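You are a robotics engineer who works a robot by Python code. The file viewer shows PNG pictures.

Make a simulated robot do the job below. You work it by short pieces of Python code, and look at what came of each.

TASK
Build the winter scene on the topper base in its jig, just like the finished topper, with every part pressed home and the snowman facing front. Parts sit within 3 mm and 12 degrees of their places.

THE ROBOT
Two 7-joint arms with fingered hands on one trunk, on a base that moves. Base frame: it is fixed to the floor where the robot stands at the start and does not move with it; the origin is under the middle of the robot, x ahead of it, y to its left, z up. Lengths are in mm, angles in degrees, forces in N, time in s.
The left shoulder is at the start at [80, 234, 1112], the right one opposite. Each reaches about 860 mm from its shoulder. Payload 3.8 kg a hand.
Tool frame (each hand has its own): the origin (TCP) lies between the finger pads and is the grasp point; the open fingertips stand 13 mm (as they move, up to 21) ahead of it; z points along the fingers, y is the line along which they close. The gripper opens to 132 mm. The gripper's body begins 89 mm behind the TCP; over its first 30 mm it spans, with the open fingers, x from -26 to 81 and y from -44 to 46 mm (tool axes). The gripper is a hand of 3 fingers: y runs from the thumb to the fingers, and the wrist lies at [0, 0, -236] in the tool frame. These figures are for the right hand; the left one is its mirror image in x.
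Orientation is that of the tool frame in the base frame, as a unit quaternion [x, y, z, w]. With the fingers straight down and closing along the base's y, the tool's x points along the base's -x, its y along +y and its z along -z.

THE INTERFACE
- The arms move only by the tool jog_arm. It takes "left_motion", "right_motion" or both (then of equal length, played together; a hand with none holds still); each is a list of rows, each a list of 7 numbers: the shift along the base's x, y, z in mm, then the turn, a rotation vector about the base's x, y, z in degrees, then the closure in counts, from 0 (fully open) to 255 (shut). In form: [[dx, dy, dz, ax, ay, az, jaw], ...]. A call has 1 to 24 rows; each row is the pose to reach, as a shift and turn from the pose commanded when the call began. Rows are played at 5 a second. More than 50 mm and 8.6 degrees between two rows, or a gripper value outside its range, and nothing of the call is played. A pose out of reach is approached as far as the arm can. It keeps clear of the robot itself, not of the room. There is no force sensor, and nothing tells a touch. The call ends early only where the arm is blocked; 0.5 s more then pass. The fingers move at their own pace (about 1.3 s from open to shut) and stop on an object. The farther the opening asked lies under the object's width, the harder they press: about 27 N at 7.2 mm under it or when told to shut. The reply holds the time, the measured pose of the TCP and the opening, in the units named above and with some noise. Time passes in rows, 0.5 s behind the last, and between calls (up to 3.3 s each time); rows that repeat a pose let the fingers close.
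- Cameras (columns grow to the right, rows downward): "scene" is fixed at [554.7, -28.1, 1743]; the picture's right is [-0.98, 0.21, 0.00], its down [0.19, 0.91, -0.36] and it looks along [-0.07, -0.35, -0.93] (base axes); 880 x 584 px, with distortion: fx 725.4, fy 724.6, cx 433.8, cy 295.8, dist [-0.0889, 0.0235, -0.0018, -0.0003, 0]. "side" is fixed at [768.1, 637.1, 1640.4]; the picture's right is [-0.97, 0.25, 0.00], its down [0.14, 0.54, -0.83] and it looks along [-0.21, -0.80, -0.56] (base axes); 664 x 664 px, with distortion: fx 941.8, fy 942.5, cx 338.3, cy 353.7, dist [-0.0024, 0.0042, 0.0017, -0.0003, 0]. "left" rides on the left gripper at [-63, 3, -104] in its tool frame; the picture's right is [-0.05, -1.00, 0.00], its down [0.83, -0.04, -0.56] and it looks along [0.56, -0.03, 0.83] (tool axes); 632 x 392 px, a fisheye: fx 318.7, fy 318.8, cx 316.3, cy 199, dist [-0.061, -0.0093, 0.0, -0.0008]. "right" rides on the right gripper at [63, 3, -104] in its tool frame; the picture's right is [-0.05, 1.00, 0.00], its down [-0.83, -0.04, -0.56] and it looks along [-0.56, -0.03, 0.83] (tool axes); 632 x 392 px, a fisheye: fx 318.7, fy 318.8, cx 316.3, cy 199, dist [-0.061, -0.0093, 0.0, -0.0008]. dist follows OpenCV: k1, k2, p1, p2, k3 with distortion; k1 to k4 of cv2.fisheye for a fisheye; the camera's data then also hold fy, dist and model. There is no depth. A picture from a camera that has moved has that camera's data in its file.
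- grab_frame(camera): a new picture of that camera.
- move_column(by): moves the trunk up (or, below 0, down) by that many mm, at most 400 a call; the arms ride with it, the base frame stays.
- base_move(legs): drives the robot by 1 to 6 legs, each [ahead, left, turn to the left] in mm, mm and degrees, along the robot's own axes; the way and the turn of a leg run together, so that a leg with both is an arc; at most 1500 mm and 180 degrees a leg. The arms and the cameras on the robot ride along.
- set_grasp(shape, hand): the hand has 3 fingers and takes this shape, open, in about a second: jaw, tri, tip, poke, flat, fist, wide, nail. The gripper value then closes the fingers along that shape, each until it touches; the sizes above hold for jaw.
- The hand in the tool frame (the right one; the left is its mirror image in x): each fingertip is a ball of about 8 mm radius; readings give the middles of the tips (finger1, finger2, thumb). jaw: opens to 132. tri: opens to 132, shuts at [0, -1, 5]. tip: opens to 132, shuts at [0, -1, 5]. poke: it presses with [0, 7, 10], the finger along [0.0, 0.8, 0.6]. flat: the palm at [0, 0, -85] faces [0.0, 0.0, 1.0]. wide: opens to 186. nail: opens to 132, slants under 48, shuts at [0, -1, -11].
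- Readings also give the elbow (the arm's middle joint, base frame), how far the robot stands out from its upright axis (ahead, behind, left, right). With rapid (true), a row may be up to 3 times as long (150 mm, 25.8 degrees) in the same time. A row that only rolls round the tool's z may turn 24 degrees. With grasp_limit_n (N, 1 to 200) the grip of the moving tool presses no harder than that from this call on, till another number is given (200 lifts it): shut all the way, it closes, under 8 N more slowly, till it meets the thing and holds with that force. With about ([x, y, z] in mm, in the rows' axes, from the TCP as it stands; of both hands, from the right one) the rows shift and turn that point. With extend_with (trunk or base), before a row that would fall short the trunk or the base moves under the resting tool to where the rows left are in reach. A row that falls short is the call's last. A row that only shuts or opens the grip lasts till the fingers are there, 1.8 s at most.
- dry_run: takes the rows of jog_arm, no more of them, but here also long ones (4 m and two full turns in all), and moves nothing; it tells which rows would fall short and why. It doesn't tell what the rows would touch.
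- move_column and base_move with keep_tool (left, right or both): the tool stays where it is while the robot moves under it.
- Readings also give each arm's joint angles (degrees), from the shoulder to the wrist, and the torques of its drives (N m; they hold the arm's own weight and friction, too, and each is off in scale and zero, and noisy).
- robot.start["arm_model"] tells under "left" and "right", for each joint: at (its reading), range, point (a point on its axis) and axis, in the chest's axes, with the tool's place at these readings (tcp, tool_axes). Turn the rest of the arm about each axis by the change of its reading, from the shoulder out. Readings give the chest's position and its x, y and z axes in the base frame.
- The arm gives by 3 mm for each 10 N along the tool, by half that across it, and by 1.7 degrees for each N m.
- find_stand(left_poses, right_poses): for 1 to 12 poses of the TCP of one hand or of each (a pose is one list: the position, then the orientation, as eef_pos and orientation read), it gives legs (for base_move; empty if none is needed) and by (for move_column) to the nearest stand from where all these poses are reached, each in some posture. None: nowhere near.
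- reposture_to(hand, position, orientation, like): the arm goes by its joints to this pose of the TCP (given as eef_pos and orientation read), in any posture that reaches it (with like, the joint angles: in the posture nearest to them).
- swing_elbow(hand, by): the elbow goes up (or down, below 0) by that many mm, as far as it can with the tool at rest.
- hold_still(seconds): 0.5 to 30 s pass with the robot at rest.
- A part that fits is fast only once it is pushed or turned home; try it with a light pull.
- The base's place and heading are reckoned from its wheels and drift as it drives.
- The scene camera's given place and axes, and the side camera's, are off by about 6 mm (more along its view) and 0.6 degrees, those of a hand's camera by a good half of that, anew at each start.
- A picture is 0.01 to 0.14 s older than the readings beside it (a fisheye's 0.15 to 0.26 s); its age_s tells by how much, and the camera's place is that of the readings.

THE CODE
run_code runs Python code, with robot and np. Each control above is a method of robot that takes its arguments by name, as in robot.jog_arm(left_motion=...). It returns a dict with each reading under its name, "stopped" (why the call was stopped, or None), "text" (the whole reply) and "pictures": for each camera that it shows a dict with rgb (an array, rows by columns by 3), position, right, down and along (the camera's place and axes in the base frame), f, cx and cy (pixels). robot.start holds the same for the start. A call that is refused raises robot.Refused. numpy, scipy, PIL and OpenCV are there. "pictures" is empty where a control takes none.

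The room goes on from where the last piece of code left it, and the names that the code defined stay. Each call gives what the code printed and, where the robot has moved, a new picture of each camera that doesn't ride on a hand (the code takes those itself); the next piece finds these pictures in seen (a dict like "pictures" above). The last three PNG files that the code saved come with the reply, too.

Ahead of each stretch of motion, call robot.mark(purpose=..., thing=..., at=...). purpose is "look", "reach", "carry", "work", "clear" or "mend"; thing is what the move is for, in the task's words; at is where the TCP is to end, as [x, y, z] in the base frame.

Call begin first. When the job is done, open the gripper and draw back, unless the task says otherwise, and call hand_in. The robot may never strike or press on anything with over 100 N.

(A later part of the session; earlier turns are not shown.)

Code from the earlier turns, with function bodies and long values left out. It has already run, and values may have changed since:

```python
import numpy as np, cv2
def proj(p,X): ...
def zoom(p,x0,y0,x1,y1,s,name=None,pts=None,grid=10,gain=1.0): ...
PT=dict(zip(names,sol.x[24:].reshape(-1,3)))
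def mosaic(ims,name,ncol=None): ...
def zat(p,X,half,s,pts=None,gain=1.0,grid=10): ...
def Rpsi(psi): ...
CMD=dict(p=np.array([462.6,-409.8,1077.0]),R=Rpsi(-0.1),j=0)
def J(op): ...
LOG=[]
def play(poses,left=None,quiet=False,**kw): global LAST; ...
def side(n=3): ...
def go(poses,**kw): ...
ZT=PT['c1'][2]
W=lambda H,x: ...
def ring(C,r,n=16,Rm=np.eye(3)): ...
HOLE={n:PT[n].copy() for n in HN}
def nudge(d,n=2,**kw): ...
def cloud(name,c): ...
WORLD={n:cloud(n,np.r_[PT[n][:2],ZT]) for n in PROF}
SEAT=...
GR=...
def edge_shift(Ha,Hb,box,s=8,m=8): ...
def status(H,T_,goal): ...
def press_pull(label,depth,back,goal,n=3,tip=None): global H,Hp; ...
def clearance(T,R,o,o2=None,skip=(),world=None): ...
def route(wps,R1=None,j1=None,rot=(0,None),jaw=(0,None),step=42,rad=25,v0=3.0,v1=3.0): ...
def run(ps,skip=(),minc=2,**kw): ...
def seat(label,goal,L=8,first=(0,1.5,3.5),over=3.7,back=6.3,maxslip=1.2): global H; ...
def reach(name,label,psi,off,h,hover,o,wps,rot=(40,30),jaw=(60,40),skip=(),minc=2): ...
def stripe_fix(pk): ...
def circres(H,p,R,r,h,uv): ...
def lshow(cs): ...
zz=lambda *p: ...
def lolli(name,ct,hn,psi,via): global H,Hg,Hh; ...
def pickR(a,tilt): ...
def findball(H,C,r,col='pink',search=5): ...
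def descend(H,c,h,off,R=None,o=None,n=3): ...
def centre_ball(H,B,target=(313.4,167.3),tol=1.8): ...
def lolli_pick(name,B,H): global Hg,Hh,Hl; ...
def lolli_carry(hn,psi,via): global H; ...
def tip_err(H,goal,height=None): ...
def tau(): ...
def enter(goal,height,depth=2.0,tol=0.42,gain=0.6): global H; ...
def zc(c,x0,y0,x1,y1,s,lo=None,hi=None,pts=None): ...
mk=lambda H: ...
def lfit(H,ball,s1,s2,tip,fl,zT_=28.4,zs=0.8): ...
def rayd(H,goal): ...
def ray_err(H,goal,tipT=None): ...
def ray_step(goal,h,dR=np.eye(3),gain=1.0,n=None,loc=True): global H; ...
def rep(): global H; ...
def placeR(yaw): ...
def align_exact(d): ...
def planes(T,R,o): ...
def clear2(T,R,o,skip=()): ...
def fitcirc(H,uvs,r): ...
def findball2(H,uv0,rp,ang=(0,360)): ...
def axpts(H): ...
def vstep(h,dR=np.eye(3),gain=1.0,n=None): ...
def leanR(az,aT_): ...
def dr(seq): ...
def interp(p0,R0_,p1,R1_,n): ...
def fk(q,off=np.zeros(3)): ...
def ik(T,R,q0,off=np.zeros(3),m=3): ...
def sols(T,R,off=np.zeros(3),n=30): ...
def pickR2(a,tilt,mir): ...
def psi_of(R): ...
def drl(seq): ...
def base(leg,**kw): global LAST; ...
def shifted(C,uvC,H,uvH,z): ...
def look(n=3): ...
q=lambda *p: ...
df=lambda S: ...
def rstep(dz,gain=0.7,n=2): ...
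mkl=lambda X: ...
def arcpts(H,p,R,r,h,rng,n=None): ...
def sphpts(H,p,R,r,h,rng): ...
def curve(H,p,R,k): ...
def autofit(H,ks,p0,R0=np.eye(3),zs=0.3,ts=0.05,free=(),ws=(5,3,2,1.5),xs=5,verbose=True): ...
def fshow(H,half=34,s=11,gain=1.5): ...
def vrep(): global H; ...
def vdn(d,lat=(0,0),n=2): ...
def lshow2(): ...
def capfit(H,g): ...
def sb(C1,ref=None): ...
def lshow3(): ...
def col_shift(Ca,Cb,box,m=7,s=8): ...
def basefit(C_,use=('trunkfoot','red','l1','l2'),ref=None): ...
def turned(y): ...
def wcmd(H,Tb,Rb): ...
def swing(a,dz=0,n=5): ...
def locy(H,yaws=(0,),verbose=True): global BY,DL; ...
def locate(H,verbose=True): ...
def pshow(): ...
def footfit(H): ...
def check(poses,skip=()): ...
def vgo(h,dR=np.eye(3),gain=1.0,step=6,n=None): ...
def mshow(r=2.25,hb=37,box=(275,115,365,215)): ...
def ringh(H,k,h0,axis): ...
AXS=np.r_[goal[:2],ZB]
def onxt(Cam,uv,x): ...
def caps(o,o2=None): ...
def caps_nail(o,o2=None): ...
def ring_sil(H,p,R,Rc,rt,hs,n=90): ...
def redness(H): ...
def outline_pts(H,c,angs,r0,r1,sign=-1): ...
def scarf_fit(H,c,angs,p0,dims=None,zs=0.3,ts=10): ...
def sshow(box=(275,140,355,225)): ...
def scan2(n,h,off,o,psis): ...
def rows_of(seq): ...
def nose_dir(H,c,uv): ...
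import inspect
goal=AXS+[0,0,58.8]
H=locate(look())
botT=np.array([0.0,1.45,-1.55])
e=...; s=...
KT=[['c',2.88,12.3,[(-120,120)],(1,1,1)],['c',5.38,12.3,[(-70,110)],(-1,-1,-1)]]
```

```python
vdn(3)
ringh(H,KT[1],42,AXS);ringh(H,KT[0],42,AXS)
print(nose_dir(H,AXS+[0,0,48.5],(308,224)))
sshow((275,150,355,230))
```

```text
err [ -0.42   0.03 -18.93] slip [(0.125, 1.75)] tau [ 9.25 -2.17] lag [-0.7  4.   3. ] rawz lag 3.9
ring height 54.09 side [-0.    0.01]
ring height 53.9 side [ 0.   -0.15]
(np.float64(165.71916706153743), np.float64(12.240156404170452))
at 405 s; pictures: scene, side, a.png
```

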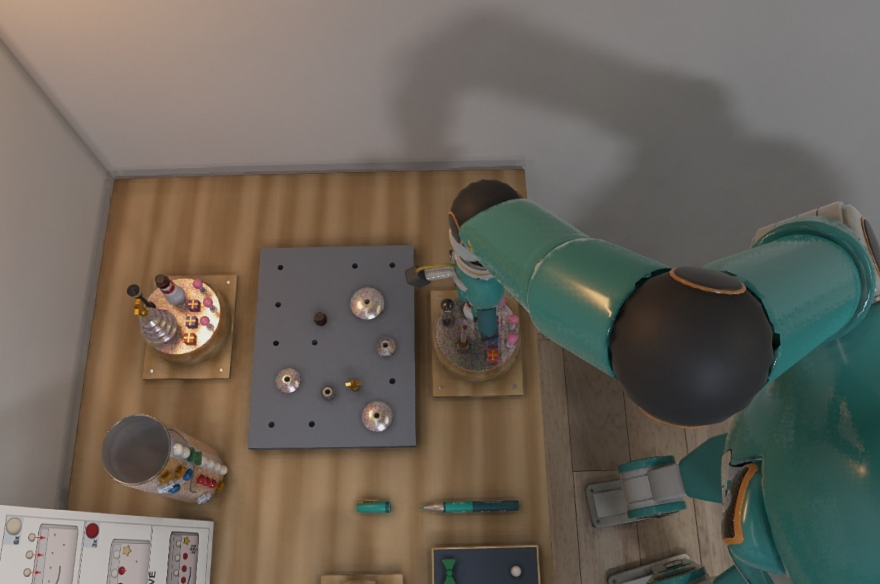

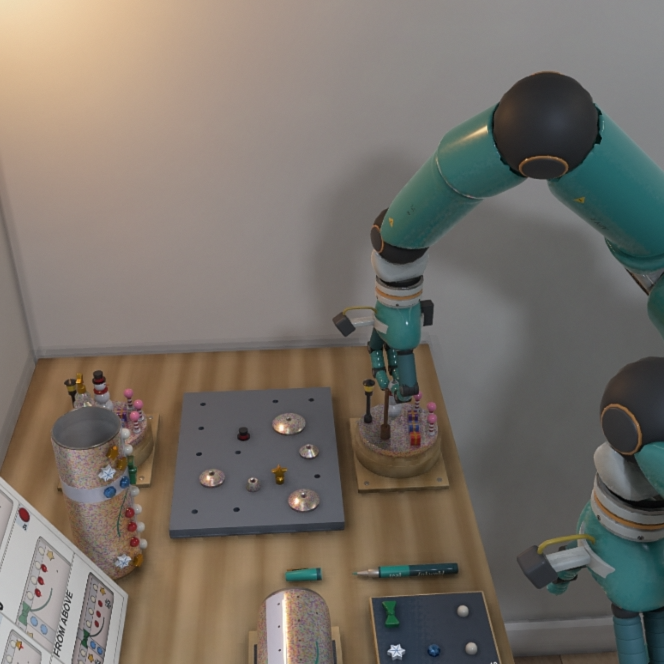

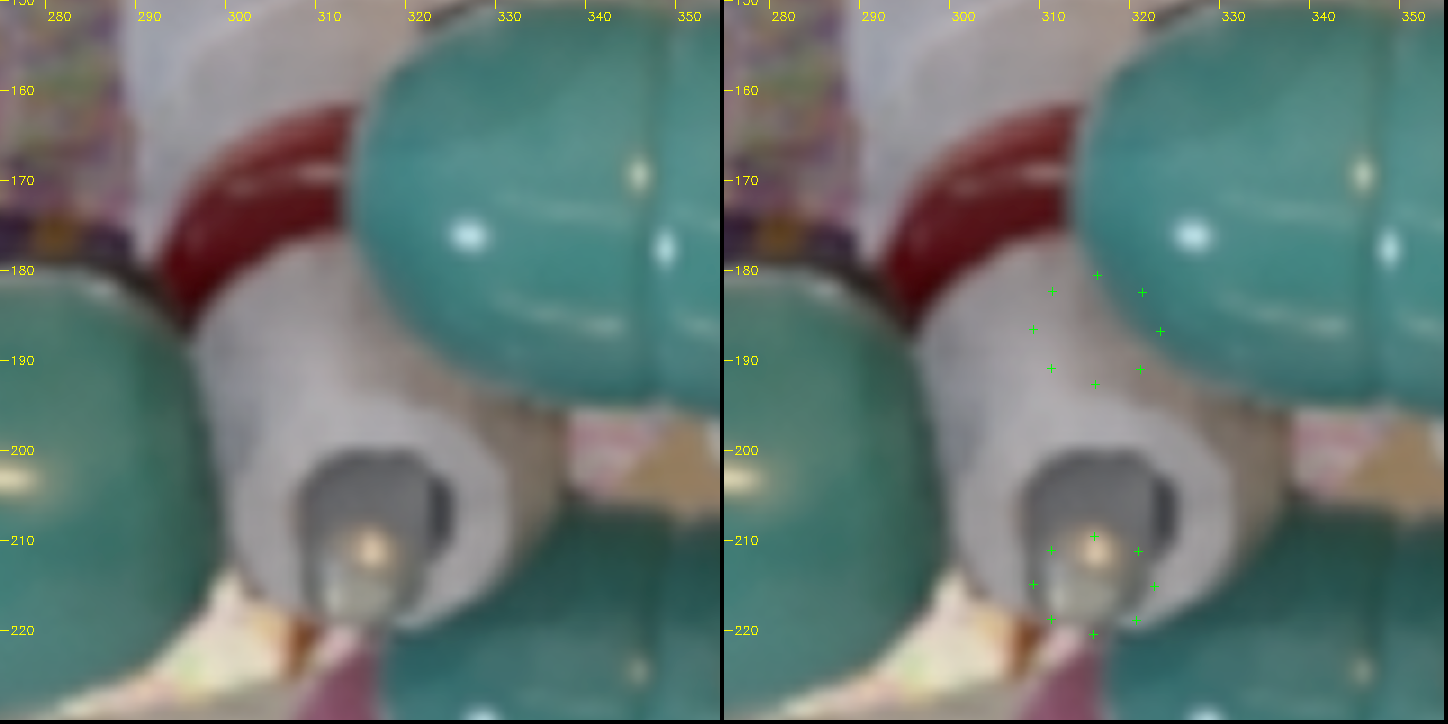

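```python
for c,r in LOG[-45:]:
    print(r['time_s'],(c['p']).round(1),round(c['j']),r['right_shape'],r['right_opening'],r['right_fingertips'])
WORLD['head']=cloud('head',AXS+[0,0,41.8])
scan2('hat',1.0,[6,0.5],7,[20,30,40,165,170,175,180,185,190,200])
```

```text
335.6 [ 483.9 -322.3  875.5] 255 tip 0.0 [[11.7, 8.4, 6.3], [-12.5, 2.8, 5.4], [-0.3, -8.3, 4.2]]
336.3 [ 483.9 -322.4  872.5] 255 tip 0.0 [[11.7, 8.4, 6.3], [-12.5, 2.8, 5.4], [-0.3, -8.3, 4.2]]
337.7 [ 483.9 -322.4  862.5] 255 tip 0.0 [[11.8, 8.3, 5.0], [-12.3, 1.8, 4.3], [-0.3, -8.3, 4.2]]
338.8 [ 483.9 -322.4  869.5] 255 tip 0.0 [[11.6, 8.6, 6.8], [-12.3, 1.8, 4.3], [-0.3, -8.3, 4.2]]
341.9 [ 483.9 -322.4  941.9] 199 tip 27.3 [[12.2, 22.3, 5.3], [-11.0, 22.1, 5.5], [0.0, -23.6, 3.8]]
344.5 [ 641.4 -407.1  855.6] 199 tip 27.3 [[12.2, 22.3, 5.3], [-11.0, 22.1, 5.5], [0.0, -23.6, 3.8]]
346.0 [ 642.9 -407.5  831.8] 201 tip 27.3 [[12.2, 22.3, 5.3], [-11.0, 22.1, 5.5], [0.0, -23.6, 3.8]]
347.3 [ 642.9 -407.5  831.8] 255 tip 9.1 [[12.5, 13.8, 6.1], [-11.7, 13.1, 5.1], [0.3, -14.0, 3.3]]
351.1 [ 444.  -325.8  947.5] 255 tip 9.2 [[11.3, 12.6, 5.6], [-11.7, 13.1, 5.1], [0.3, -14.0, 3.3]]
352.3 [ 442.7 -326.3  924.6] 255 tip 9.2 [[11.3, 12.6, 5.6], [-11.7, 13.1, 5.1], [0.3, -14.0, 3.3]]
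353.2 [ 442.7 -325.4  919.6] 255 tip 9.5 [[11.3, 12.6, 5.6], [-11.7, 13.1, 5.1], [0.3, -14.0, 3.3]]
353.9 [ 443.  -326.1  917.6] 255 tip 9.5 [[11.3, 12.6, 5.6], [-11.7, 13.1, 5.1], [0.3, -14.0, 3.3]]
355.4 [ 442.9 -326.3  892.1] 255 tip 9.5 [[11.3, 12.6, 5.6], [-11.7, 13.1, 5.1], [0.3, -14.0, 3.3]]
356.5 [ 442.7 -326.1  883.1] 255 tip 9.2 [[12.5, 13.4, 6.0], [-11.7, 13.1, 5.1], [-0.3, -13.1, 4.0]]
357.2 [ 442.7 -326.1  880.6] 255 tip 9.6 [[12.5, 13.4, 6.0], [-11.7, 13.1, 5.1], [-0.3, -13.1, 4.0]]
358.0 [ 442.7 -326.1  887. ] 255 tip 9.2 [[12.5, 13.4, 6.0], [-11.7, 13.1, 5.1], [-0.3, -13.1, 4.0]]
360.6 [ 442.7 -326.1  931.8] 207 tip 23.8 [[11.7, 20.8, 5.9], [-12.1, 21.2, 5.1], [-0.6, -21.6, 4.5]]
363.9 [ 621.4 -302.   885. ] 139 tip 59.2 [[11.4, 37.0, 4.5], [-12.0, 38.1, 5.3], [0.3, -38.5, 4.1]]
366.6 [ 621.4 -302.   866. ] 197 nail 41.9 [[11.6, 23.1, -11.1], [-11.9, 22.8, -11.2], [0.1, -28.9, -11.8]]
368.6 [ 620.2 -302.8  830.6] 207 nail 24.3 [[11.6, 19.6, -9.9], [-11.9, 20.0, -10.9], [0.5, -21.0, -11.8]]
369.8 [ 621.7 -301.1  812.1] 207 nail 24.2 [[11.6, 19.7, -10.4], [-11.9, 20.0, -10.9], [0.5, -21.0, -11.8]]
370.9 [ 621.7 -301.1  811.3] 255 nail 9.6 [[11.4, 13.3, -9.1], [-12.1, 11.5, -11.7], [-0.2, -14.9, -12.6]]
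372.6 [ 621.7 -301.1  831.3] 255 nail 6.5 [[11.5, 13.6, -11.2], [-12.5, 6.2, -10.7], [-0.1, -14.2, -12.0]]
375.6 [ 445.4 -323.   922.7] 255 nail 6.5 [[11.5, 13.6, -11.2], [-11.2, 6.7, -11.8], [-0.1, -14.2, -12.0]]
376.8 [ 444.3 -323.9  908. ] 255 nail 6.5 [[11.5, 13.6, -11.2], [-11.2, 6.7, -11.8], [-0.1, -14.2, -12.0]]
378.0 [ 444.9 -323.8  901.8] 255 nail 6.4 [[11.5, 13.6, -11.2], [-11.2, 6.7, -11.8], [0.3, -14.9, -11.8]]
379.3 [ 445.5 -323.9  886.7] 255 nail 6.4 [[11.5, 13.6, -11.2], [-11.2, 6.7, -11.8], [-0.6, -13.6, -12.5]]
380.4 [ 445.3 -324.1  878.7] 255 nail 7.5 [[12.4, 11.9, -11.0], [-11.4, 5.6, -12.4], [0.4, -14.0, -12.7]]
381.7 [ 445.3 -324.1  885. ] 255 nail 6.3 [[11.9, 12.8, -10.0], [-11.4, 5.6, -12.4], [-0.4, -12.8, -11.9]]
382.4 [ 445.3 -324.1  887.2] 255 nail 6.5 [[11.9, 12.8, -11.4], [-11.4, 7.2, -10.4], [-0.4, -12.8, -11.9]]
384.5 [ 445.3 -323.9  875.7] 255 nail 8.9 [[11.7, 13.8, -12.1], [-11.4, 7.2, -10.4], [0.1, -13.7, -14.4]]
385.4 [ 445.3 -323.9  884.7] 255 nail 6.9 [[11.7, 12.6, -12.2], [-11.9, 5.5, -12.4], [-0.3, -14.4, -11.4]]
386.1 [ 445.3 -323.9  886.7] 255 nail 6.9 [[11.7, 12.6, -12.2], [-11.9, 5.5, -12.4], [0.7, -14.5, -12.3]]
387.9 [ 445.3 -323.9  886.1] 212 nail 21.5 [[11.3, 18.7, -11.1], [-11.8, 18.7, -10.2], [0.0, -20.8, -12.5]]
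393.2 [ 694.  -367.7  836.6] 212 nail 21.5 [[11.3, 18.7, -11.1], [-11.8, 18.7, -10.2], [0.0, -20.8, -12.5]]
394.5 [ 695.2 -368.6  813.4] 214 nail 20.8 [[11.0, 17.7, -10.7], [-12.4, 17.6, -9.9], [0.0, -20.8, -12.5]]
395.6 [ 695.2 -368.6  813.4] 255 nail 6.3 [[12.3, 9.0, -11.0], [-11.7, 10.3, -11.3], [0.7, -14.2, -12.7]]
396.2 [ 695.2 -368.6  814.9] 255 nail 4.9 [[12.3, 9.0, -11.0], [-11.7, 10.3, -11.3], [-0.3, -13.2, -11.8]]
399.5 [ 442.5 -322.9  921. ] 255 nail 4.8 [[12.3, 9.0, -11.0], [-11.7, 10.3, -11.3], [-0.3, -13.2, -11.8]]
400.5 [ 442.4 -322.8  907.6] 255 nail 4.8 [[12.3, 9.0, -11.0], [-11.7, 10.3, -11.3], [-0.3, -13.2, -11.8]]
401.5 [ 441.7 -322.8  901.3] 255 nail 5.0 [[12.3, 9.0, -11.0], [-11.7, 10.3, -11.3], [-0.3, -13.2, -11.8]]
402.3 [ 441.8 -322.9  893.4] 255 nail 5.0 [[12.3, 9.0, -11.0], [-11.7, 9.5, -10.1], [0.4, -12.8, -12.1]]
403.0 [ 441.9 -323.3  890.4] 255 nail 5.0 [[12.3, 9.0, -11.0], [-11.7, 9.5, -10.1], [0.4, -12.8, -12.1]]
403.7 [ 441.9 -323.3  886.4] 255 nail 4.9 [[12.3, 9.0, -11.0], [-12.4, 9.8, -10.6], [-0.3, -12.7, -12.0]]
404.6 [ 441.9 -323.3  883.4] 255 nail 5.6 [[11.3, 9.3, -12.7], [-12.4, 9.8, -10.6], [-0.6, -12.7, -13.6]]
hat 20 (28.1, 'T1') (4.8, 'trunk') (4.9, 'trunk')
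hat 30 (25.2, 'T1') (11.5, 'trunk') (10.4, 'trunk')
hat 40 (20.0, 'T1') (8.8, 'lhead') (9.1, 'lhead')
hat 165 (13.9, 'T1') (4.5, 'trunk') (5.8, 'trunk')
hat 170 (15.2, 'T1') (8.0, 'trunk') (9.0, 'trunk')
hat 175 (16.4, 'T1') (11.5, 'trunk') (12.3, 'trunk')
hat 180 (17.8, 'T1') (14.7, 'trunk') (15.7, 'trunk')
hat 185 (19.4, 'T1') (17.9, 'trunk') (17.5, 'lhead')
hat 190 (21.1, 'T1') (17.9, 'lhead') (16.4, 'lhead')
hat 200 (24.7, 'T1') (15.1, 'lhead') (14.4, 'lhead')
at 405 s; pictures: none, as the robot has not moved
```

```python
TO={'T1':40,'T2':33,'T3':26,'T4':18,'T5':10}
def scan3(n,psis,Wd=None,extra=8):
    o=TO[n];c0=np.r_[PT[n][:2],ZT];c1=HOLE['htree']+[0,0,SEAT[n][1]];sk=[k for k in SEAT if SEAT[k][0]=='htree']
    for psi in psis:
        R=Rpsi(psi);d=np.array([0,0,-2])-R@np.r_[GR[n][1],0]
        b=[min(clearance(c1+d+[0,0,z],R,oo,skip=sk,world=Wd) for z in(0,10,20,30,45,60)) for oo in(o,o+5)]
        a=clearance(c0+d,R,o+extra,skip=(n,),world=Wd)
        if b[0][0]>1.5: print(n,psi,'pick',a,'place',b)
for n in TO: scan3(n,range(-130,186,5 if n=='T1' else 10))
```

```text
T1 -115 pick (8.1, 'hat') place [(1.7, 'lhead'), (1.8, 'lhead')]
T1 -110 pick (3.9, 'hat') place [(2.2, 'lB'), (0.8, 'lB')]
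T1 -80 pick (0.6, 'hat') place [(4.5, 'lB'), (3.2, 'lC')]
T1 -75 pick (-2.2, 'hat') place [(5.0, 'blue'), (3.0, 'lC')]
T1 -70 pick (-3.3, 'hat') place [(5.5, 'blue'), (3.9, 'lC')]
T1 -65 pick (-2.4, 'hat') place [(6.3, 'blue'), (5.5, 'blue')]
T1 -60 pick (0.4, 'hat') place [(6.0, 'mid'), (6.8, 'mid')]
T1 -55 pick (4.1, 'hat') place [(2.0, 'mid'), (2.8, 'mid')]
T1 50 pick (10.6, 'T4') place [(2.7, 'lhead'), (3.0, 'lhead')]
T1 55 pick (14.6, 'T4') place [(2.6, 'lB'), (2.0, 'lB')]
T2 -110 pick (5.0, 'T5') place [(2.2, 'lhead'), (2.4, 'lhead')]
T2 -100 pick (9.0, 'T5') place [(6.6, 'lhead'), (5.7, 'lB')]
T2 -90 pick (15.5, 'T5') place [(8.1, 'lB'), (6.5, 'lB')]
T2 -80 pick (22.2, 'star') place [(11.6, 'lB'), (10.3, 'lB')]
T2 -70 pick (27.2, 'star') place [(13.5, 'scarf'), (11.9, 'lC')]
T2 -60 pick (32.2, 'star') place [(6.0, 'scarf'), (6.5, 'scarf')]
T2 50 pick (-0.5, 'star') place [(2.0, 'lhead'), (2.2, 'lhead')]
T2 60 pick (7.3, 'star') place [(7.4, 'lB'), (6.3, 'lB')]
T2 70 pick (11.9, 'T5') place [(5.8, 'lB'), (4.2, 'lB')]
T2 80 pick (18.2, 'T5') place [(8.4, 'lB'), (6.7, 'lB')]
T2 90 pick (25.6, 'T5') place [(7.2, 'lB'), (5.5, 'lB')]
T2 100 pick (31.1, 'star') place [(5.9, 'lB'), (4.4, 'lB')]
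T2 110 pick (32.5, 'star') place [(3.4, 'scarf'), (3.4, 'scarf')]
T3 -110 pick (-2.5, 'T5') place [(1.8, 'lhead'), (2.0, 'lhead')]
T3 -100 pick (3.1, 'T5') place [(6.1, 'lhead'), (6.4, 'lhead')]
T3 -90 pick (10.0, 'T5') place [(10.0, 'lhead'), (10.8, 'lhead')]
T3 -80 pick (17.1, 'T5') place [(14.2, 'lhead'), (15.4, 'lhead')]
T3 -70 pick (24.3, 'T5') place [(15.8, 'head'), (16.0, 'scarf')]
T3 -60 pick (29.4, 'T5') place [(8.9, 'head'), (9.1, 'head')]
T3 -50 pick (33.2, 'hat') place [(1.9, 'head'), (1.6, 'head')]
T3 60 pick (-0.3, 'T5') place [(7.7, 'lhead'), (7.7, 'lhead')]
T3 70 pick (-4.2, 'T5') place [(12.6, 'lhead'), (12.7, 'lhead')]
T3 80 pick (-4.7, 'T5') place [(16.9, 'lhead'), (17.0, 'lhead')]
T3 90 pick (0.1, 'T5') place [(13.9, 'scarf'), (14.0, 'scarf')]
T3 100 pick (7.2, 'T5') place [(10.3, 'scarf'), (10.0, 'scarf')]
T3 110 pick (13.7, 'T5') place [(5.6, 'head'), (5.6, 'head')]
T4 -110 pick (15.6, 'T1') place [(1.6, 'lhead'), (1.6, 'lhead')]
T4 -100 pick (11.9, 'post') place [(5.7, 'lhead'), (5.8, 'lhead')]
T4 -90 pick (7.4, 'post') place [(9.0, 'lhead'), (9.3, 'lhead')]
T4 -80 pick (7.4, 'star') place [(12.3, 'lhead'), (13.1, 'lhead')]
T4 -70 pick (2.2, 'star') place [(15.8, 'lhead'), (17.0, 'lhead')]
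T4 -60 pick (0.5, 'star') place [(14.1, 'head'), (14.0, 'head')]
T4 -50 pick (3.0, 'star') place [(9.2, 'sball'), (8.6, 'sball')]
T4 -40 pick (1.8, 'star') place [(4.2, 'sball'), (3.2, 'sball')]
T4 -20 pick (3.5, 'star') place [(2.2, 'sball'), (0.7, 'sball')]
T4 -10 pick (1.6, 'lhead') place [(2.9, 'lhead'), (3.6, 'lhead')]
T4 60 pick (19.0, 'T1') place [(7.4, 'lhead'), (7.8, 'lhead')]
T4 70 pick (12.5, 'post') place [(12.6, 'lhead'), (12.6, 'lhead')]
T4 80 pick (8.9, 'post') place [(16.7, 'lhead'), (16.7, 'lhead')]
T4 90 pick (10.8, 'post') place [(17.7, 'head'), (17.4, 'head')]
T4 100 pick (9.7, 'post') place [(14.6, 'head'), (14.2, 'head')]
T4 110 pick (9.4, 'post') place [(10.8, 'head'), (10.7, 'head')]
T4 120 pick (3.9, 'star') place [(5.4, 'sball'), (5.0, 'sball')]
T4 150 pick (5.7, 'star') place [(2.8, 'lhead'), (2.8, 'lhead')]
T5 -130 pick (1.2, 'T3') place [(4.3, 'lhead'), (4.2, 'lhead')]
T5 -120 pick (-1.3, 'star') place [(7.0, 'lhead'), (6.2, 'lhead')]
T5 -110 pick (-6.9, 'star') place [(8.2, 'lhead'), (7.6, 'lhead')]
T5 -100 pick (-9.0, 'star') place [(9.8, 'lhead'), (9.3, 'lhead')]
T5 -90 pick (-8.3, 'star') place [(11.3, 'lhead'), (11.1, 'lhead')]
T5 -80 pick (-8.7, 'star') place [(13.1, 'lhead'), (13.5, 'lhead')]
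T5 -70 pick (-7.5, 'star') place [(15.4, 'lhead'), (16.4, 'lhead')]
T5 -60 pick (-1.8, 'star') place [(18.0, 'lhead'), (19.4, 'lhead')]
T5 -50 pick (4.0, 'star') place [(17.5, 'sball'), (16.9, 'sball')]
T5 -40 pick (9.8, 'star') place [(14.3, 'sball'), (13.5, 'sball')]
T5 -30 pick (13.8, 'star') place [(12.8, 'sball'), (11.8, 'sball')]
T5 -20 pick (17.1, 'star') place [(13.3, 'sball'), (12.3, 'sball')]
T5 -10 pick (16.6, 'star') place [(10.5, 'lhead'), (10.3, 'lhead')]
T5 0 pick (13.5, 'star') place [(7.4, 'lhead'), (7.3, 'lhead')]
T5 10 pick (10.3, 'star') place [(4.5, 'lhead'), (4.1, 'lhead')]
T5 20 pick (7.4, 'star') place [(3.0, 'lhead'), (2.6, 'lhead')]
T5 30 pick (4.3, 'star') place [(3.9, 'lhead'), (3.6, 'lhead')]
T5 40 pick (0.3, 'star') place [(6.6, 'lhead'), (6.5, 'lhead')]
T5 50 pick (-4.5, 'star') place [(9.6, 'lhead'), (9.5, 'lhead')]
T5 60 pick (-9.0, 'star') place [(13.2, 'lhead'), (12.6, 'lhead')]
T5 70 pick (-7.3, 'star') place [(16.3, 'lhead'), (15.9, 'lhead')]
T5 80 pick (-7.5, 'star') place [(19.0, 'lhead'), (18.7, 'lhead')]
T5 90 pick (-7.6, 'star') place [(21.4, 'lhead'), (21.5, 'lhead')]
T5 100 pick (-8.1, 'star') place [(18.8, 'lhead'), (20.1, 'lhead')]
T5 110 pick (-7.7, 'star') place [(16.2, 'lhead'), (17.1, 'lhead')]
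T5 120 pick (-8.6, 'star') place [(13.7, 'lhead'), (14.3, 'lhead')]
T5 130 pick (-5.1, 'star') place [(11.7, 'lhead'), (11.8, 'lhead')]
T5 140 pick (-0.1, 'star') place [(10.2, 'lhead'), (9.7, 'lhead')]
T5 150 pick (3.9, 'star') place [(8.6, 'lhead'), (8.0, 'lhead')]
T5 160 pick (7.2, 'star') place [(7.2, 'lhead'), (6.5, 'lhead')]
T5 170 pick (10.1, 'star') place [(4.9, 'lhead'), (4.9, 'lhead')]
T5 180 pick (13.2, 'star') place [(3.5, 'lhead'), (3.0, 'lhead')]
at 405 s; pictures: none, as the robot has not moved
```

```python
Wd=dict(WORLD)
for n in TO: Wd[n]=cloud(n,HOLE['htree']+[0,0,SEAT[n][1]])
SHAPE='tip'
for psi in range(-120,186,15):
    R=Rpsi(psi);d=np.array([0,0,15])-R@[6,0.8,0]
    a=clearance(np.r_[PT['hat'][:2],ZT]+d,R,18,skip=('hat',),world=Wd)
    b=min(clearance(AXS+[0,0,54]+d,R,o,o2,skip=('sball','mid','scarf','head'),world=Wd) for o,o2 in((18,None),(7,-4)))
    s=clearance(np.r_[PT['star'][:2],ZT]+d,R,20,skip=('star',),world=Wd)
    print(psi,'hat',a,b,'star pick',s)
SHAPE='nail'
for psi in(-40,-45,-50,-55): 
    R=Rpsi(psi);print(psi,clearance(np.r_[PT['T1'][:2],ZT-2]-R@[0,-1,0],R,48,skip=('T1',)))
for P,psi in((np.r_[PT['T1'][:2],ZT],-48),(HOLE['htree']+[0,0,85],-63),(HOLE['htree']+[0,0,12],-63),(HOLE['htree']+[0,0,50],-75)):
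    mid=[(CMD['p']+[0,0,80],Rpsi(182),200),(np.array([540,-340,960.]),Rpsi(60),200),(P+[0,0,40],Rpsi(psi),200),(P,Rpsi(psi),200)]
    rows=[]
    for (p,R,j),ps_ in zip(mid,(182,60,psi,psi)): rows.append([*map(float,p-CMD['p']),0,0,float(ps_-182),200.])
    print(robot.dry_run(right_motion=rows)['text'][:300])
```

```text
-120 hat (70.0, 'star') (4.6, 'lhead') star pick (57.3, 'hat')
-105 hat (79.7, 'star') (2.0, 'lhead') star pick (62.5, 'hat')
-90 hat (87.4, 'star') (1.6, 'lhead') star pick (62.9, 'T1')
-75 hat (84.8, 'star') (3.7, 'lhead') star pick (65.8, 'T1')
-60 hat (78.0, 'star') (1.3, 'lhead') star pick (73.0, 'T1')
-45 hat (69.9, 'star') (-2.1, 'lhead') star pick (75.6, 'hat')
-30 hat (62.7, 'star') (-3.1, 'lhead') star pick (69.2, 'hat')
-15 hat (56.2, 'star') (-0.8, 'lhead') star pick (61.8, 'hat')
0 hat (51.6, 'star') (-2.8, 'T5') star pick (56.8, 'hat')
15 hat (51.2, 'star') (-0.5, 'T5') star pick (56.2, 'hat')
30 hat (49.1, 'star') (5.3, 'T5') star pick (60.1, 'hat')
45 hat (48.7, 'star') (7.3, 'lhead') star pick (67.9, 'hat')
60 hat (51.7, 'star') (3.3, 'lhead') star pick (74.9, 'T1')
75 hat (57.0, 'star') (0.8, 'lhead') star pick (68.9, 'T1')
90 hat (64.4, 'star') (0.7, 'lhead') star pick (67.1, 'T1')
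105 hat (72.2, 'star') (3.1, 'lhead') star pick (65.7, 'T1')
120 hat (77.0, 'star') (7.3, 'lhead') star pick (64.2, 'T1')
135 hat (69.6, 'star') (4.6, 'T5') star pick (67.7, 'T1')
150 hat (62.0, 'star') (4.8, 'T5') star pick (67.9, 'hat')
165 hat (53.4, 'star') (8.8, 'T5') star pick (62.6, 'hat')
180 hat (48.2, 'star') (15.2, 'T5') star pick (59.4, 'hat')
-40 (17.7, 'hat')
-45 (13.0, 'hat')
-50 (8.4, 'hat')
-55 (4.1, 'hat')
every row is in reach
right fingertips at the last pose, as now bent (base frame): [[576.0, -350.0, 827.0], [592.0, -368.0, 826.0], [567.0, -374.0, 828.0]]
every row is in reach
right fingertips at the last pose, as now bent (base frame): [[467.0, -253.0, 946.0], [478.0, -275.0, 944.0], [453.0, -274.0, 947.0]]
every row is in reach
right fingertips at the last pose, as now bent (base frame): [[467.0, -253.0, 873.0], [478.0, -275.0, 871.0], [453.0, -274.0, 874.0]]
every row is in reach
right fingertips at the last pose, as now bent (base frame): [[470.0, -254.0, 911.0], [477.0, -277.0, 909.0], [452.0, -271.0, 912.0]]
at 405 s; pictures: scene, side
```

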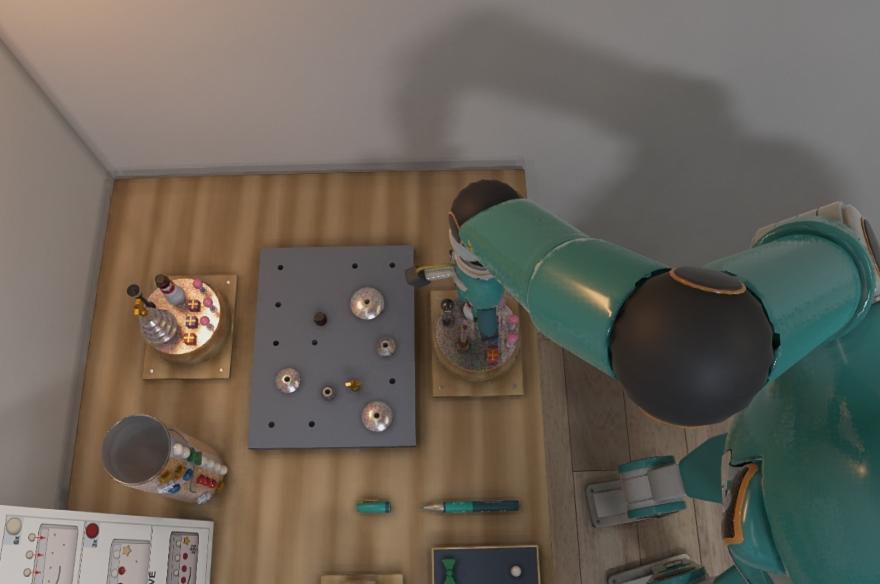

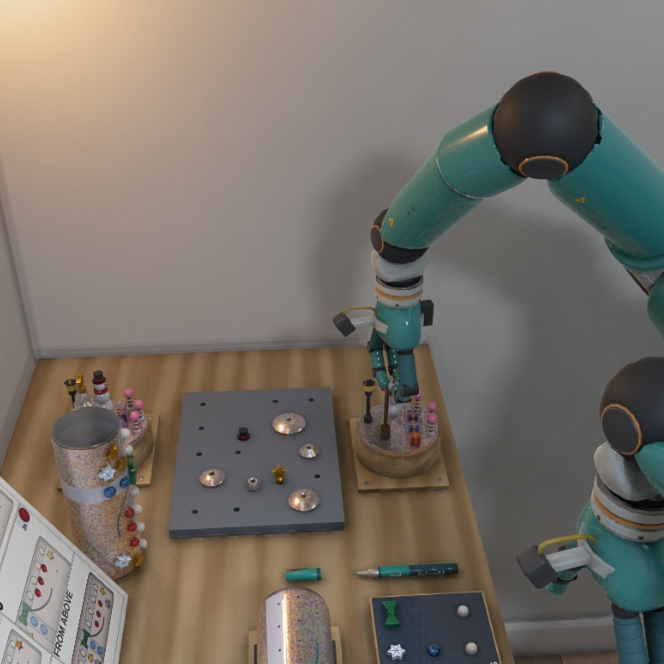

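```python
src=inspect.getsource(route).replace("def route(wps,R1=None,j1=None,","def route2(wps,dpsi,j1=None,").replace("R1=R0 if R1 is None else R1;rv=Rot.from_matrix(R1@R0.T).as_rotvec();","rv=np.radians([0,0,dpsi]);")
exec(src)
robot.mark(purpose="clear",thing="snowman head",at=(CMD['p']+[0,0,25]).round(1).tolist())
p=CMD['p']+[0,0,3];R=CMD['R']
play([(p,R,255),(p,R,J(20)),(p+[0,0,2],R,J(20)),(p+[0,0,9],R,J(20)),(p+[0,0,22],R,J(20))],quiet=True)
H=locate(look());ringh(H,KT[1],42,AXS)
zoom(H,270,130,370,230,9,'a.png',gain=1.3,pts=proj(H,[AXS+[0,0,48.6]+13*np.array([np.cos(a),np.sin(a),0]) for a in np.radians([157.2,169.2,181.2])]));
```

```text
locate [-0.65  0.59 -1.34  0.01  0.   -0.04] px 12343 ncc 0.84
base yaw -1.66
ring height 51.36 side [-0.   0.3]
at 407 s; pictures: scene, side, a.png
```

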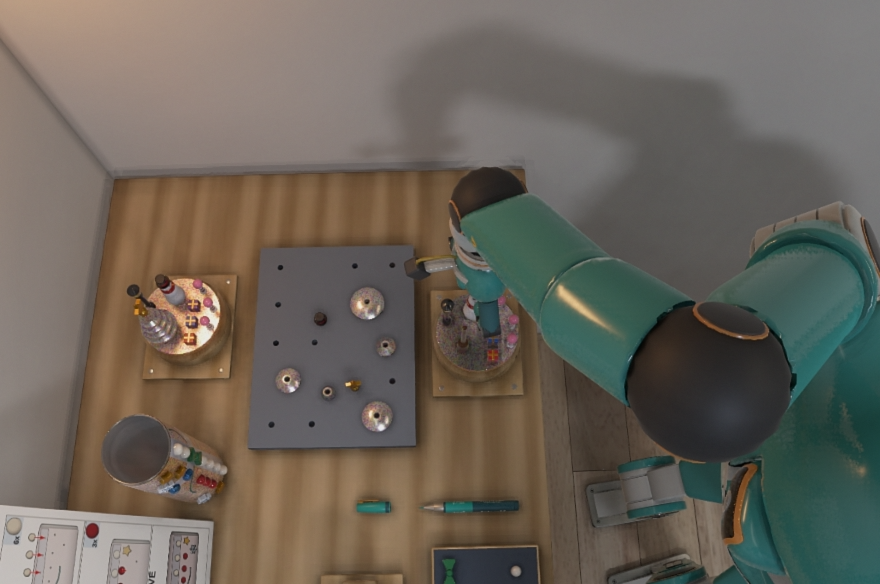

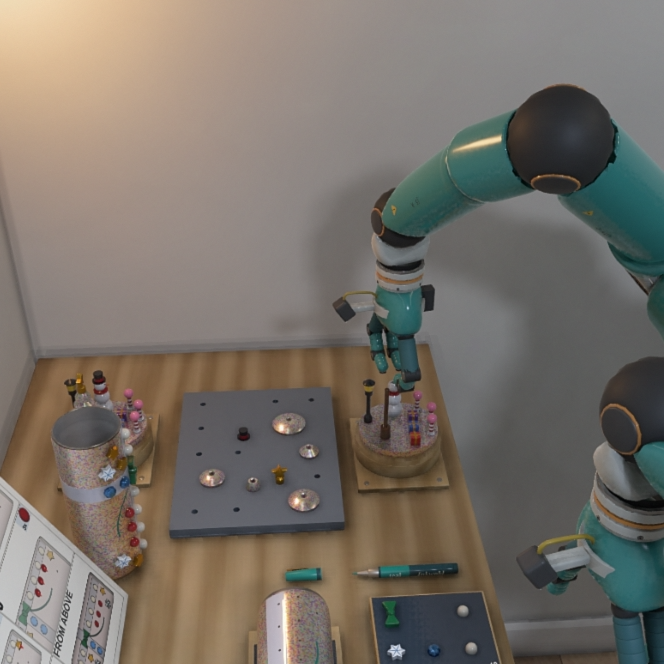

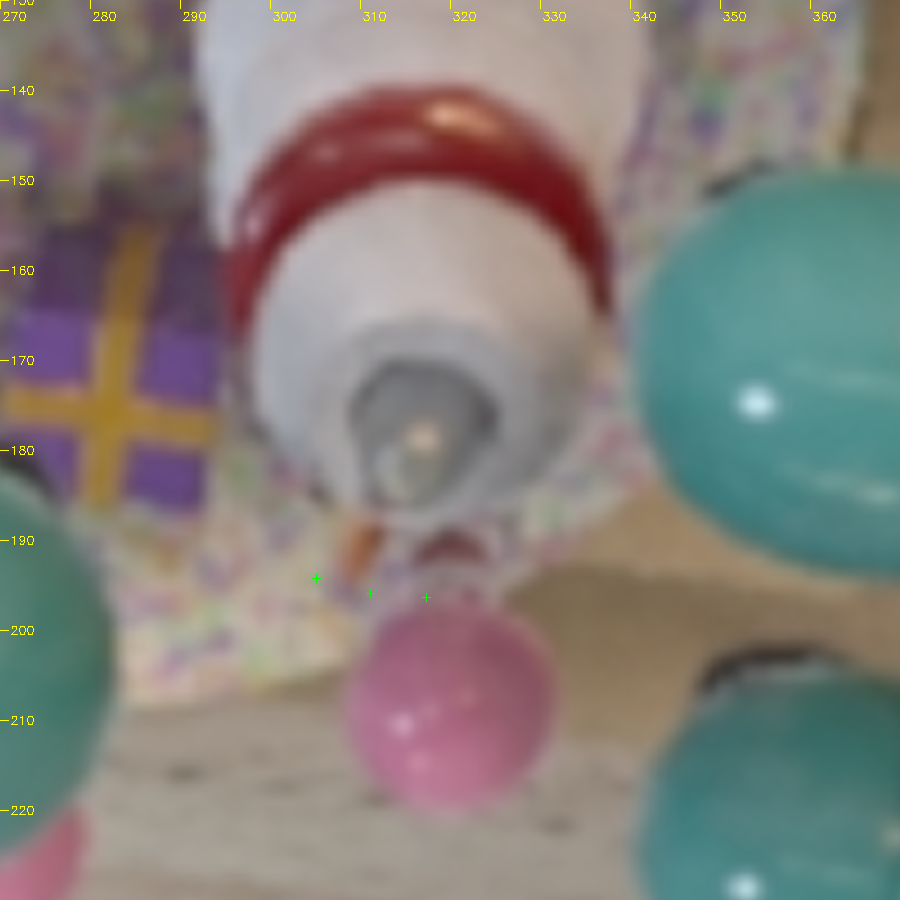

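```python
R=Rpsi(-50);T=np.r_[PT['T1'][:2],ZT+24]-R@[0,-0.8,0]
robot.mark(purpose="reach",thing="largest tree tier",at=(T-[0,0,26]).round(1).tolist())
ps=route2([CMD['p']+[0,0,40],np.r_[T[:2]+[-35,15],945],T+[0,0,40],T],-232,J(47),rot=(22,15),jaw=(40,60),v0=8)
print(len(ps),psi_of(ps[-1][1]))
run(ps,skip=('head',))
H=look()
zoom(H,220,80,420,260,5,'a.png',gain=1.2,pts=proj(H,np.vstack([ring(np.r_[PT['T1'][:2],ZT+3.8],23.2,16),ring(np.r_[PT['T1'][:2],ZT+12],3.3,8)])));
```

```text
32 -50
clear (11.4, 'trunk') rows 32
Traceback (most recent call last):
  File "code310", line 5, in <module>
    run(ps,skip=('head',))
    ~~~^^^^^^^^^^^^^^^^^^^
  File "code71", line 23, in run
    for i in range(0,len(ps),24): r=go(ps[i:i+24],**kw)
                                    ~~^^^^^^^^^^^^^^^^^
  File "code21", line 8, in go
    if 'every row' not in t: raise RuntimeError(t)
                             ^^^^^^^^^^^^^^^^^^^^^
RuntimeError: right hand would fall short: row 24 (row 24: joint 3, 7 at its end (1 is at the shoulder); short by 4.0 mm and 155.0 degrees; another posture of the arm reaches the last pose; with extend_with the robot looks for a place from which the rows are in reach)
at 407 s; pictures: scene, side
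```

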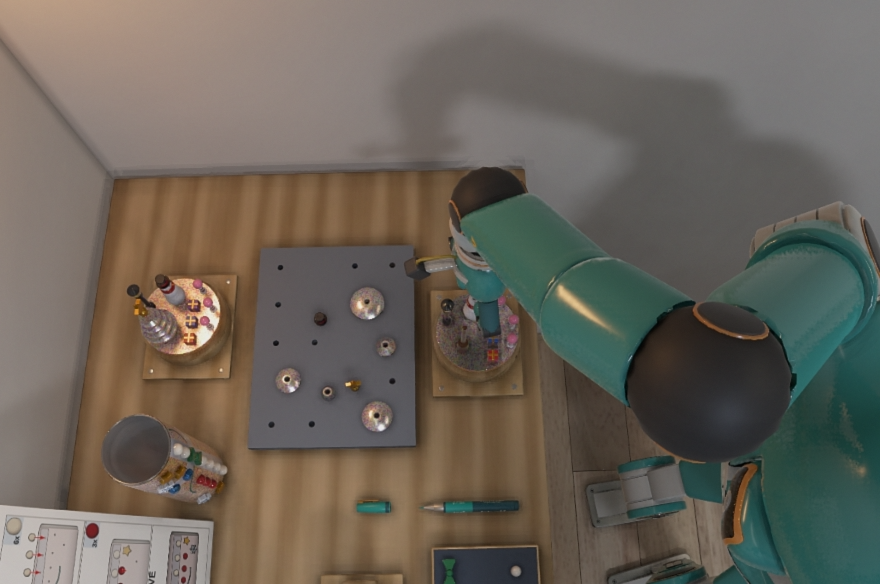

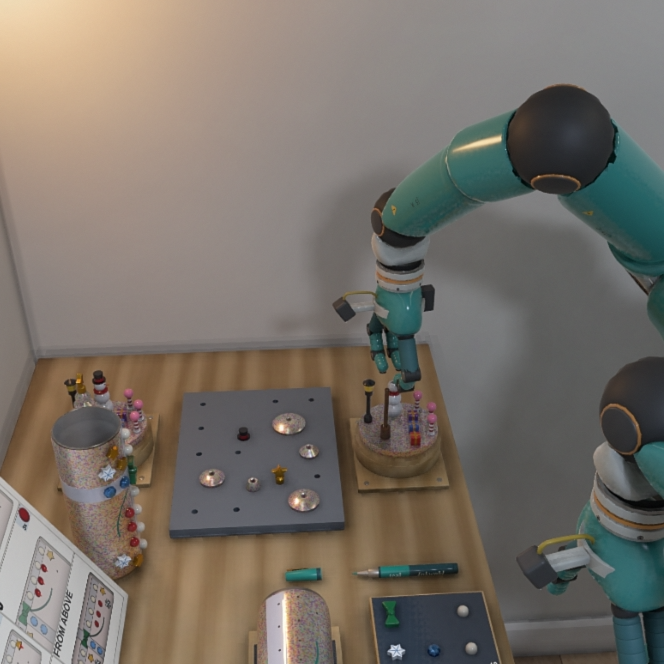

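```python
go(ps[:16],quiet=True);go(ps[16:])
H=look()
zoom(H,220,80,420,260,5,'a.png',gain=1.2,pts=proj(H,np.vstack([ring(np.r_[PT['T1'][:2],ZT+3.8],23.2,16),ring(np.r_[PT['T1'][:2],ZT+12],3.3,8)])));
```

```text
t 414.1 stop None pos [577.2, -365.2, 840.2] err [1.2 8.8 1.6] rot [-0.01  0.51 -0.16] open 43.9
   tips [[13.0, 30.6, -11.5], [-12.0, 30.7, -10.1], [-0.1, -32.1, -11.4]] elbow [456.0, -97.3, 1120.0] q [121.4, 0.9, 114.9, 96.8, 88.8, 81.9, 68.7] tau [17.39, 4.0, -6.59, 1.62, 0.14, -0.08, -0.11]
at 414 s; pictures: scene, side, a.png
```

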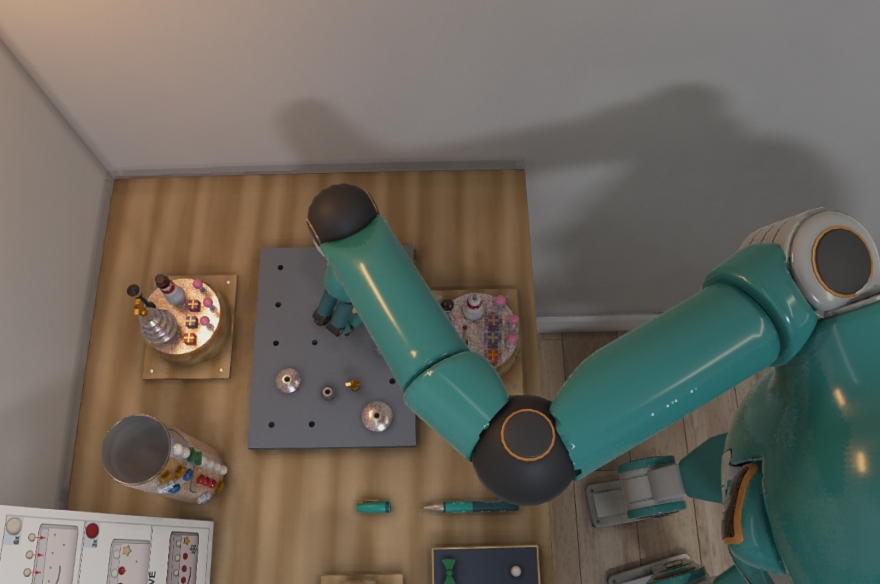

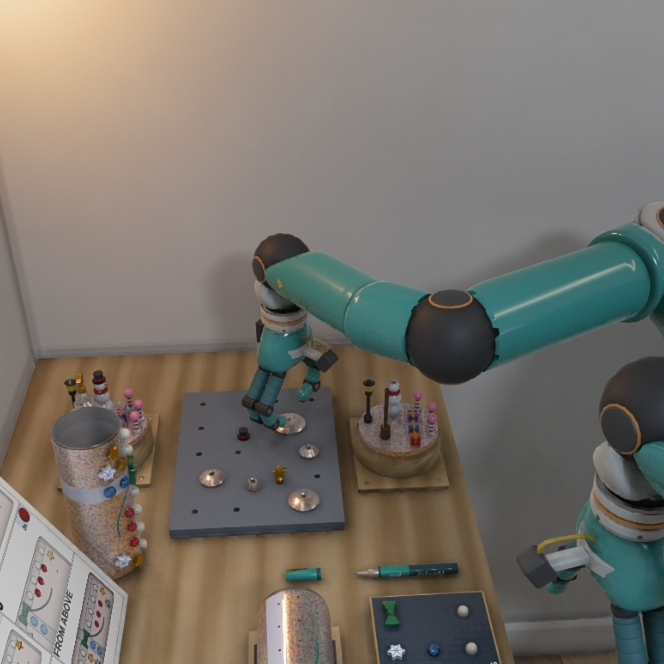

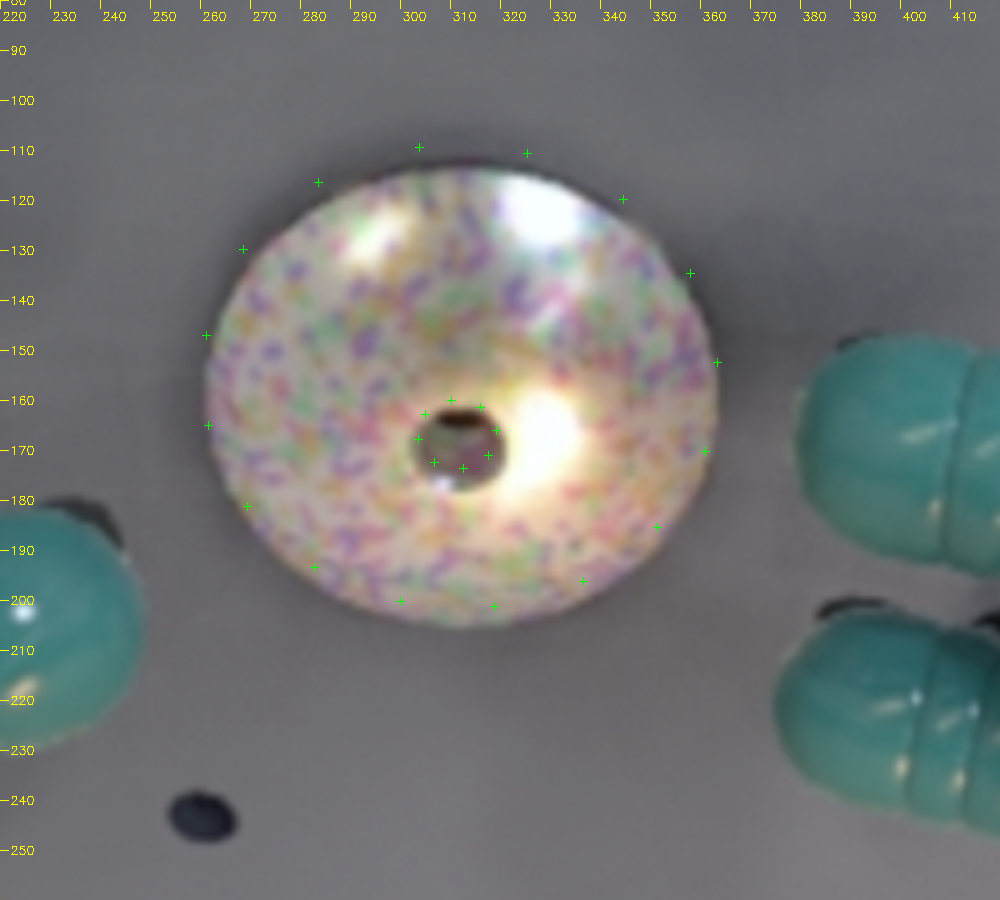

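```python
KT1=[['c',23.2,3.8,[(-180,180)],(-1,-1,-1)],['c',4.0,12,[(-180,180)],(1,1,1)]]
p0=np.r_[PT['T1'][:2],ZT]+H['R']@[-1.5,0,0]
pt,Rt,Kt=autofit(H,KT1,p0,zs=0.02,free=((0,'r'),(1,'r'),(1,'h')))
mosaic(fshow(H,58,8,1.1),'a.png')
S_=side();mosaic([zat(S_,np.r_[PT['T2'][:2],ZT+5],26,14,gain=1.0),zat(S_,np.r_[PT['T3'][:2],ZT+5],26,14)],'b.png')
```

```text
base [ 576.75 -376.03  814.6 ] axis [-0.  0.  1.] rms 0.39 [(np.float64(23.13), 3.8), (np.float64(3.89), np.float64(11.07))] tool [-1.3  -0.59 25.43]
at 414 s; pictures: a.png, b.png
```

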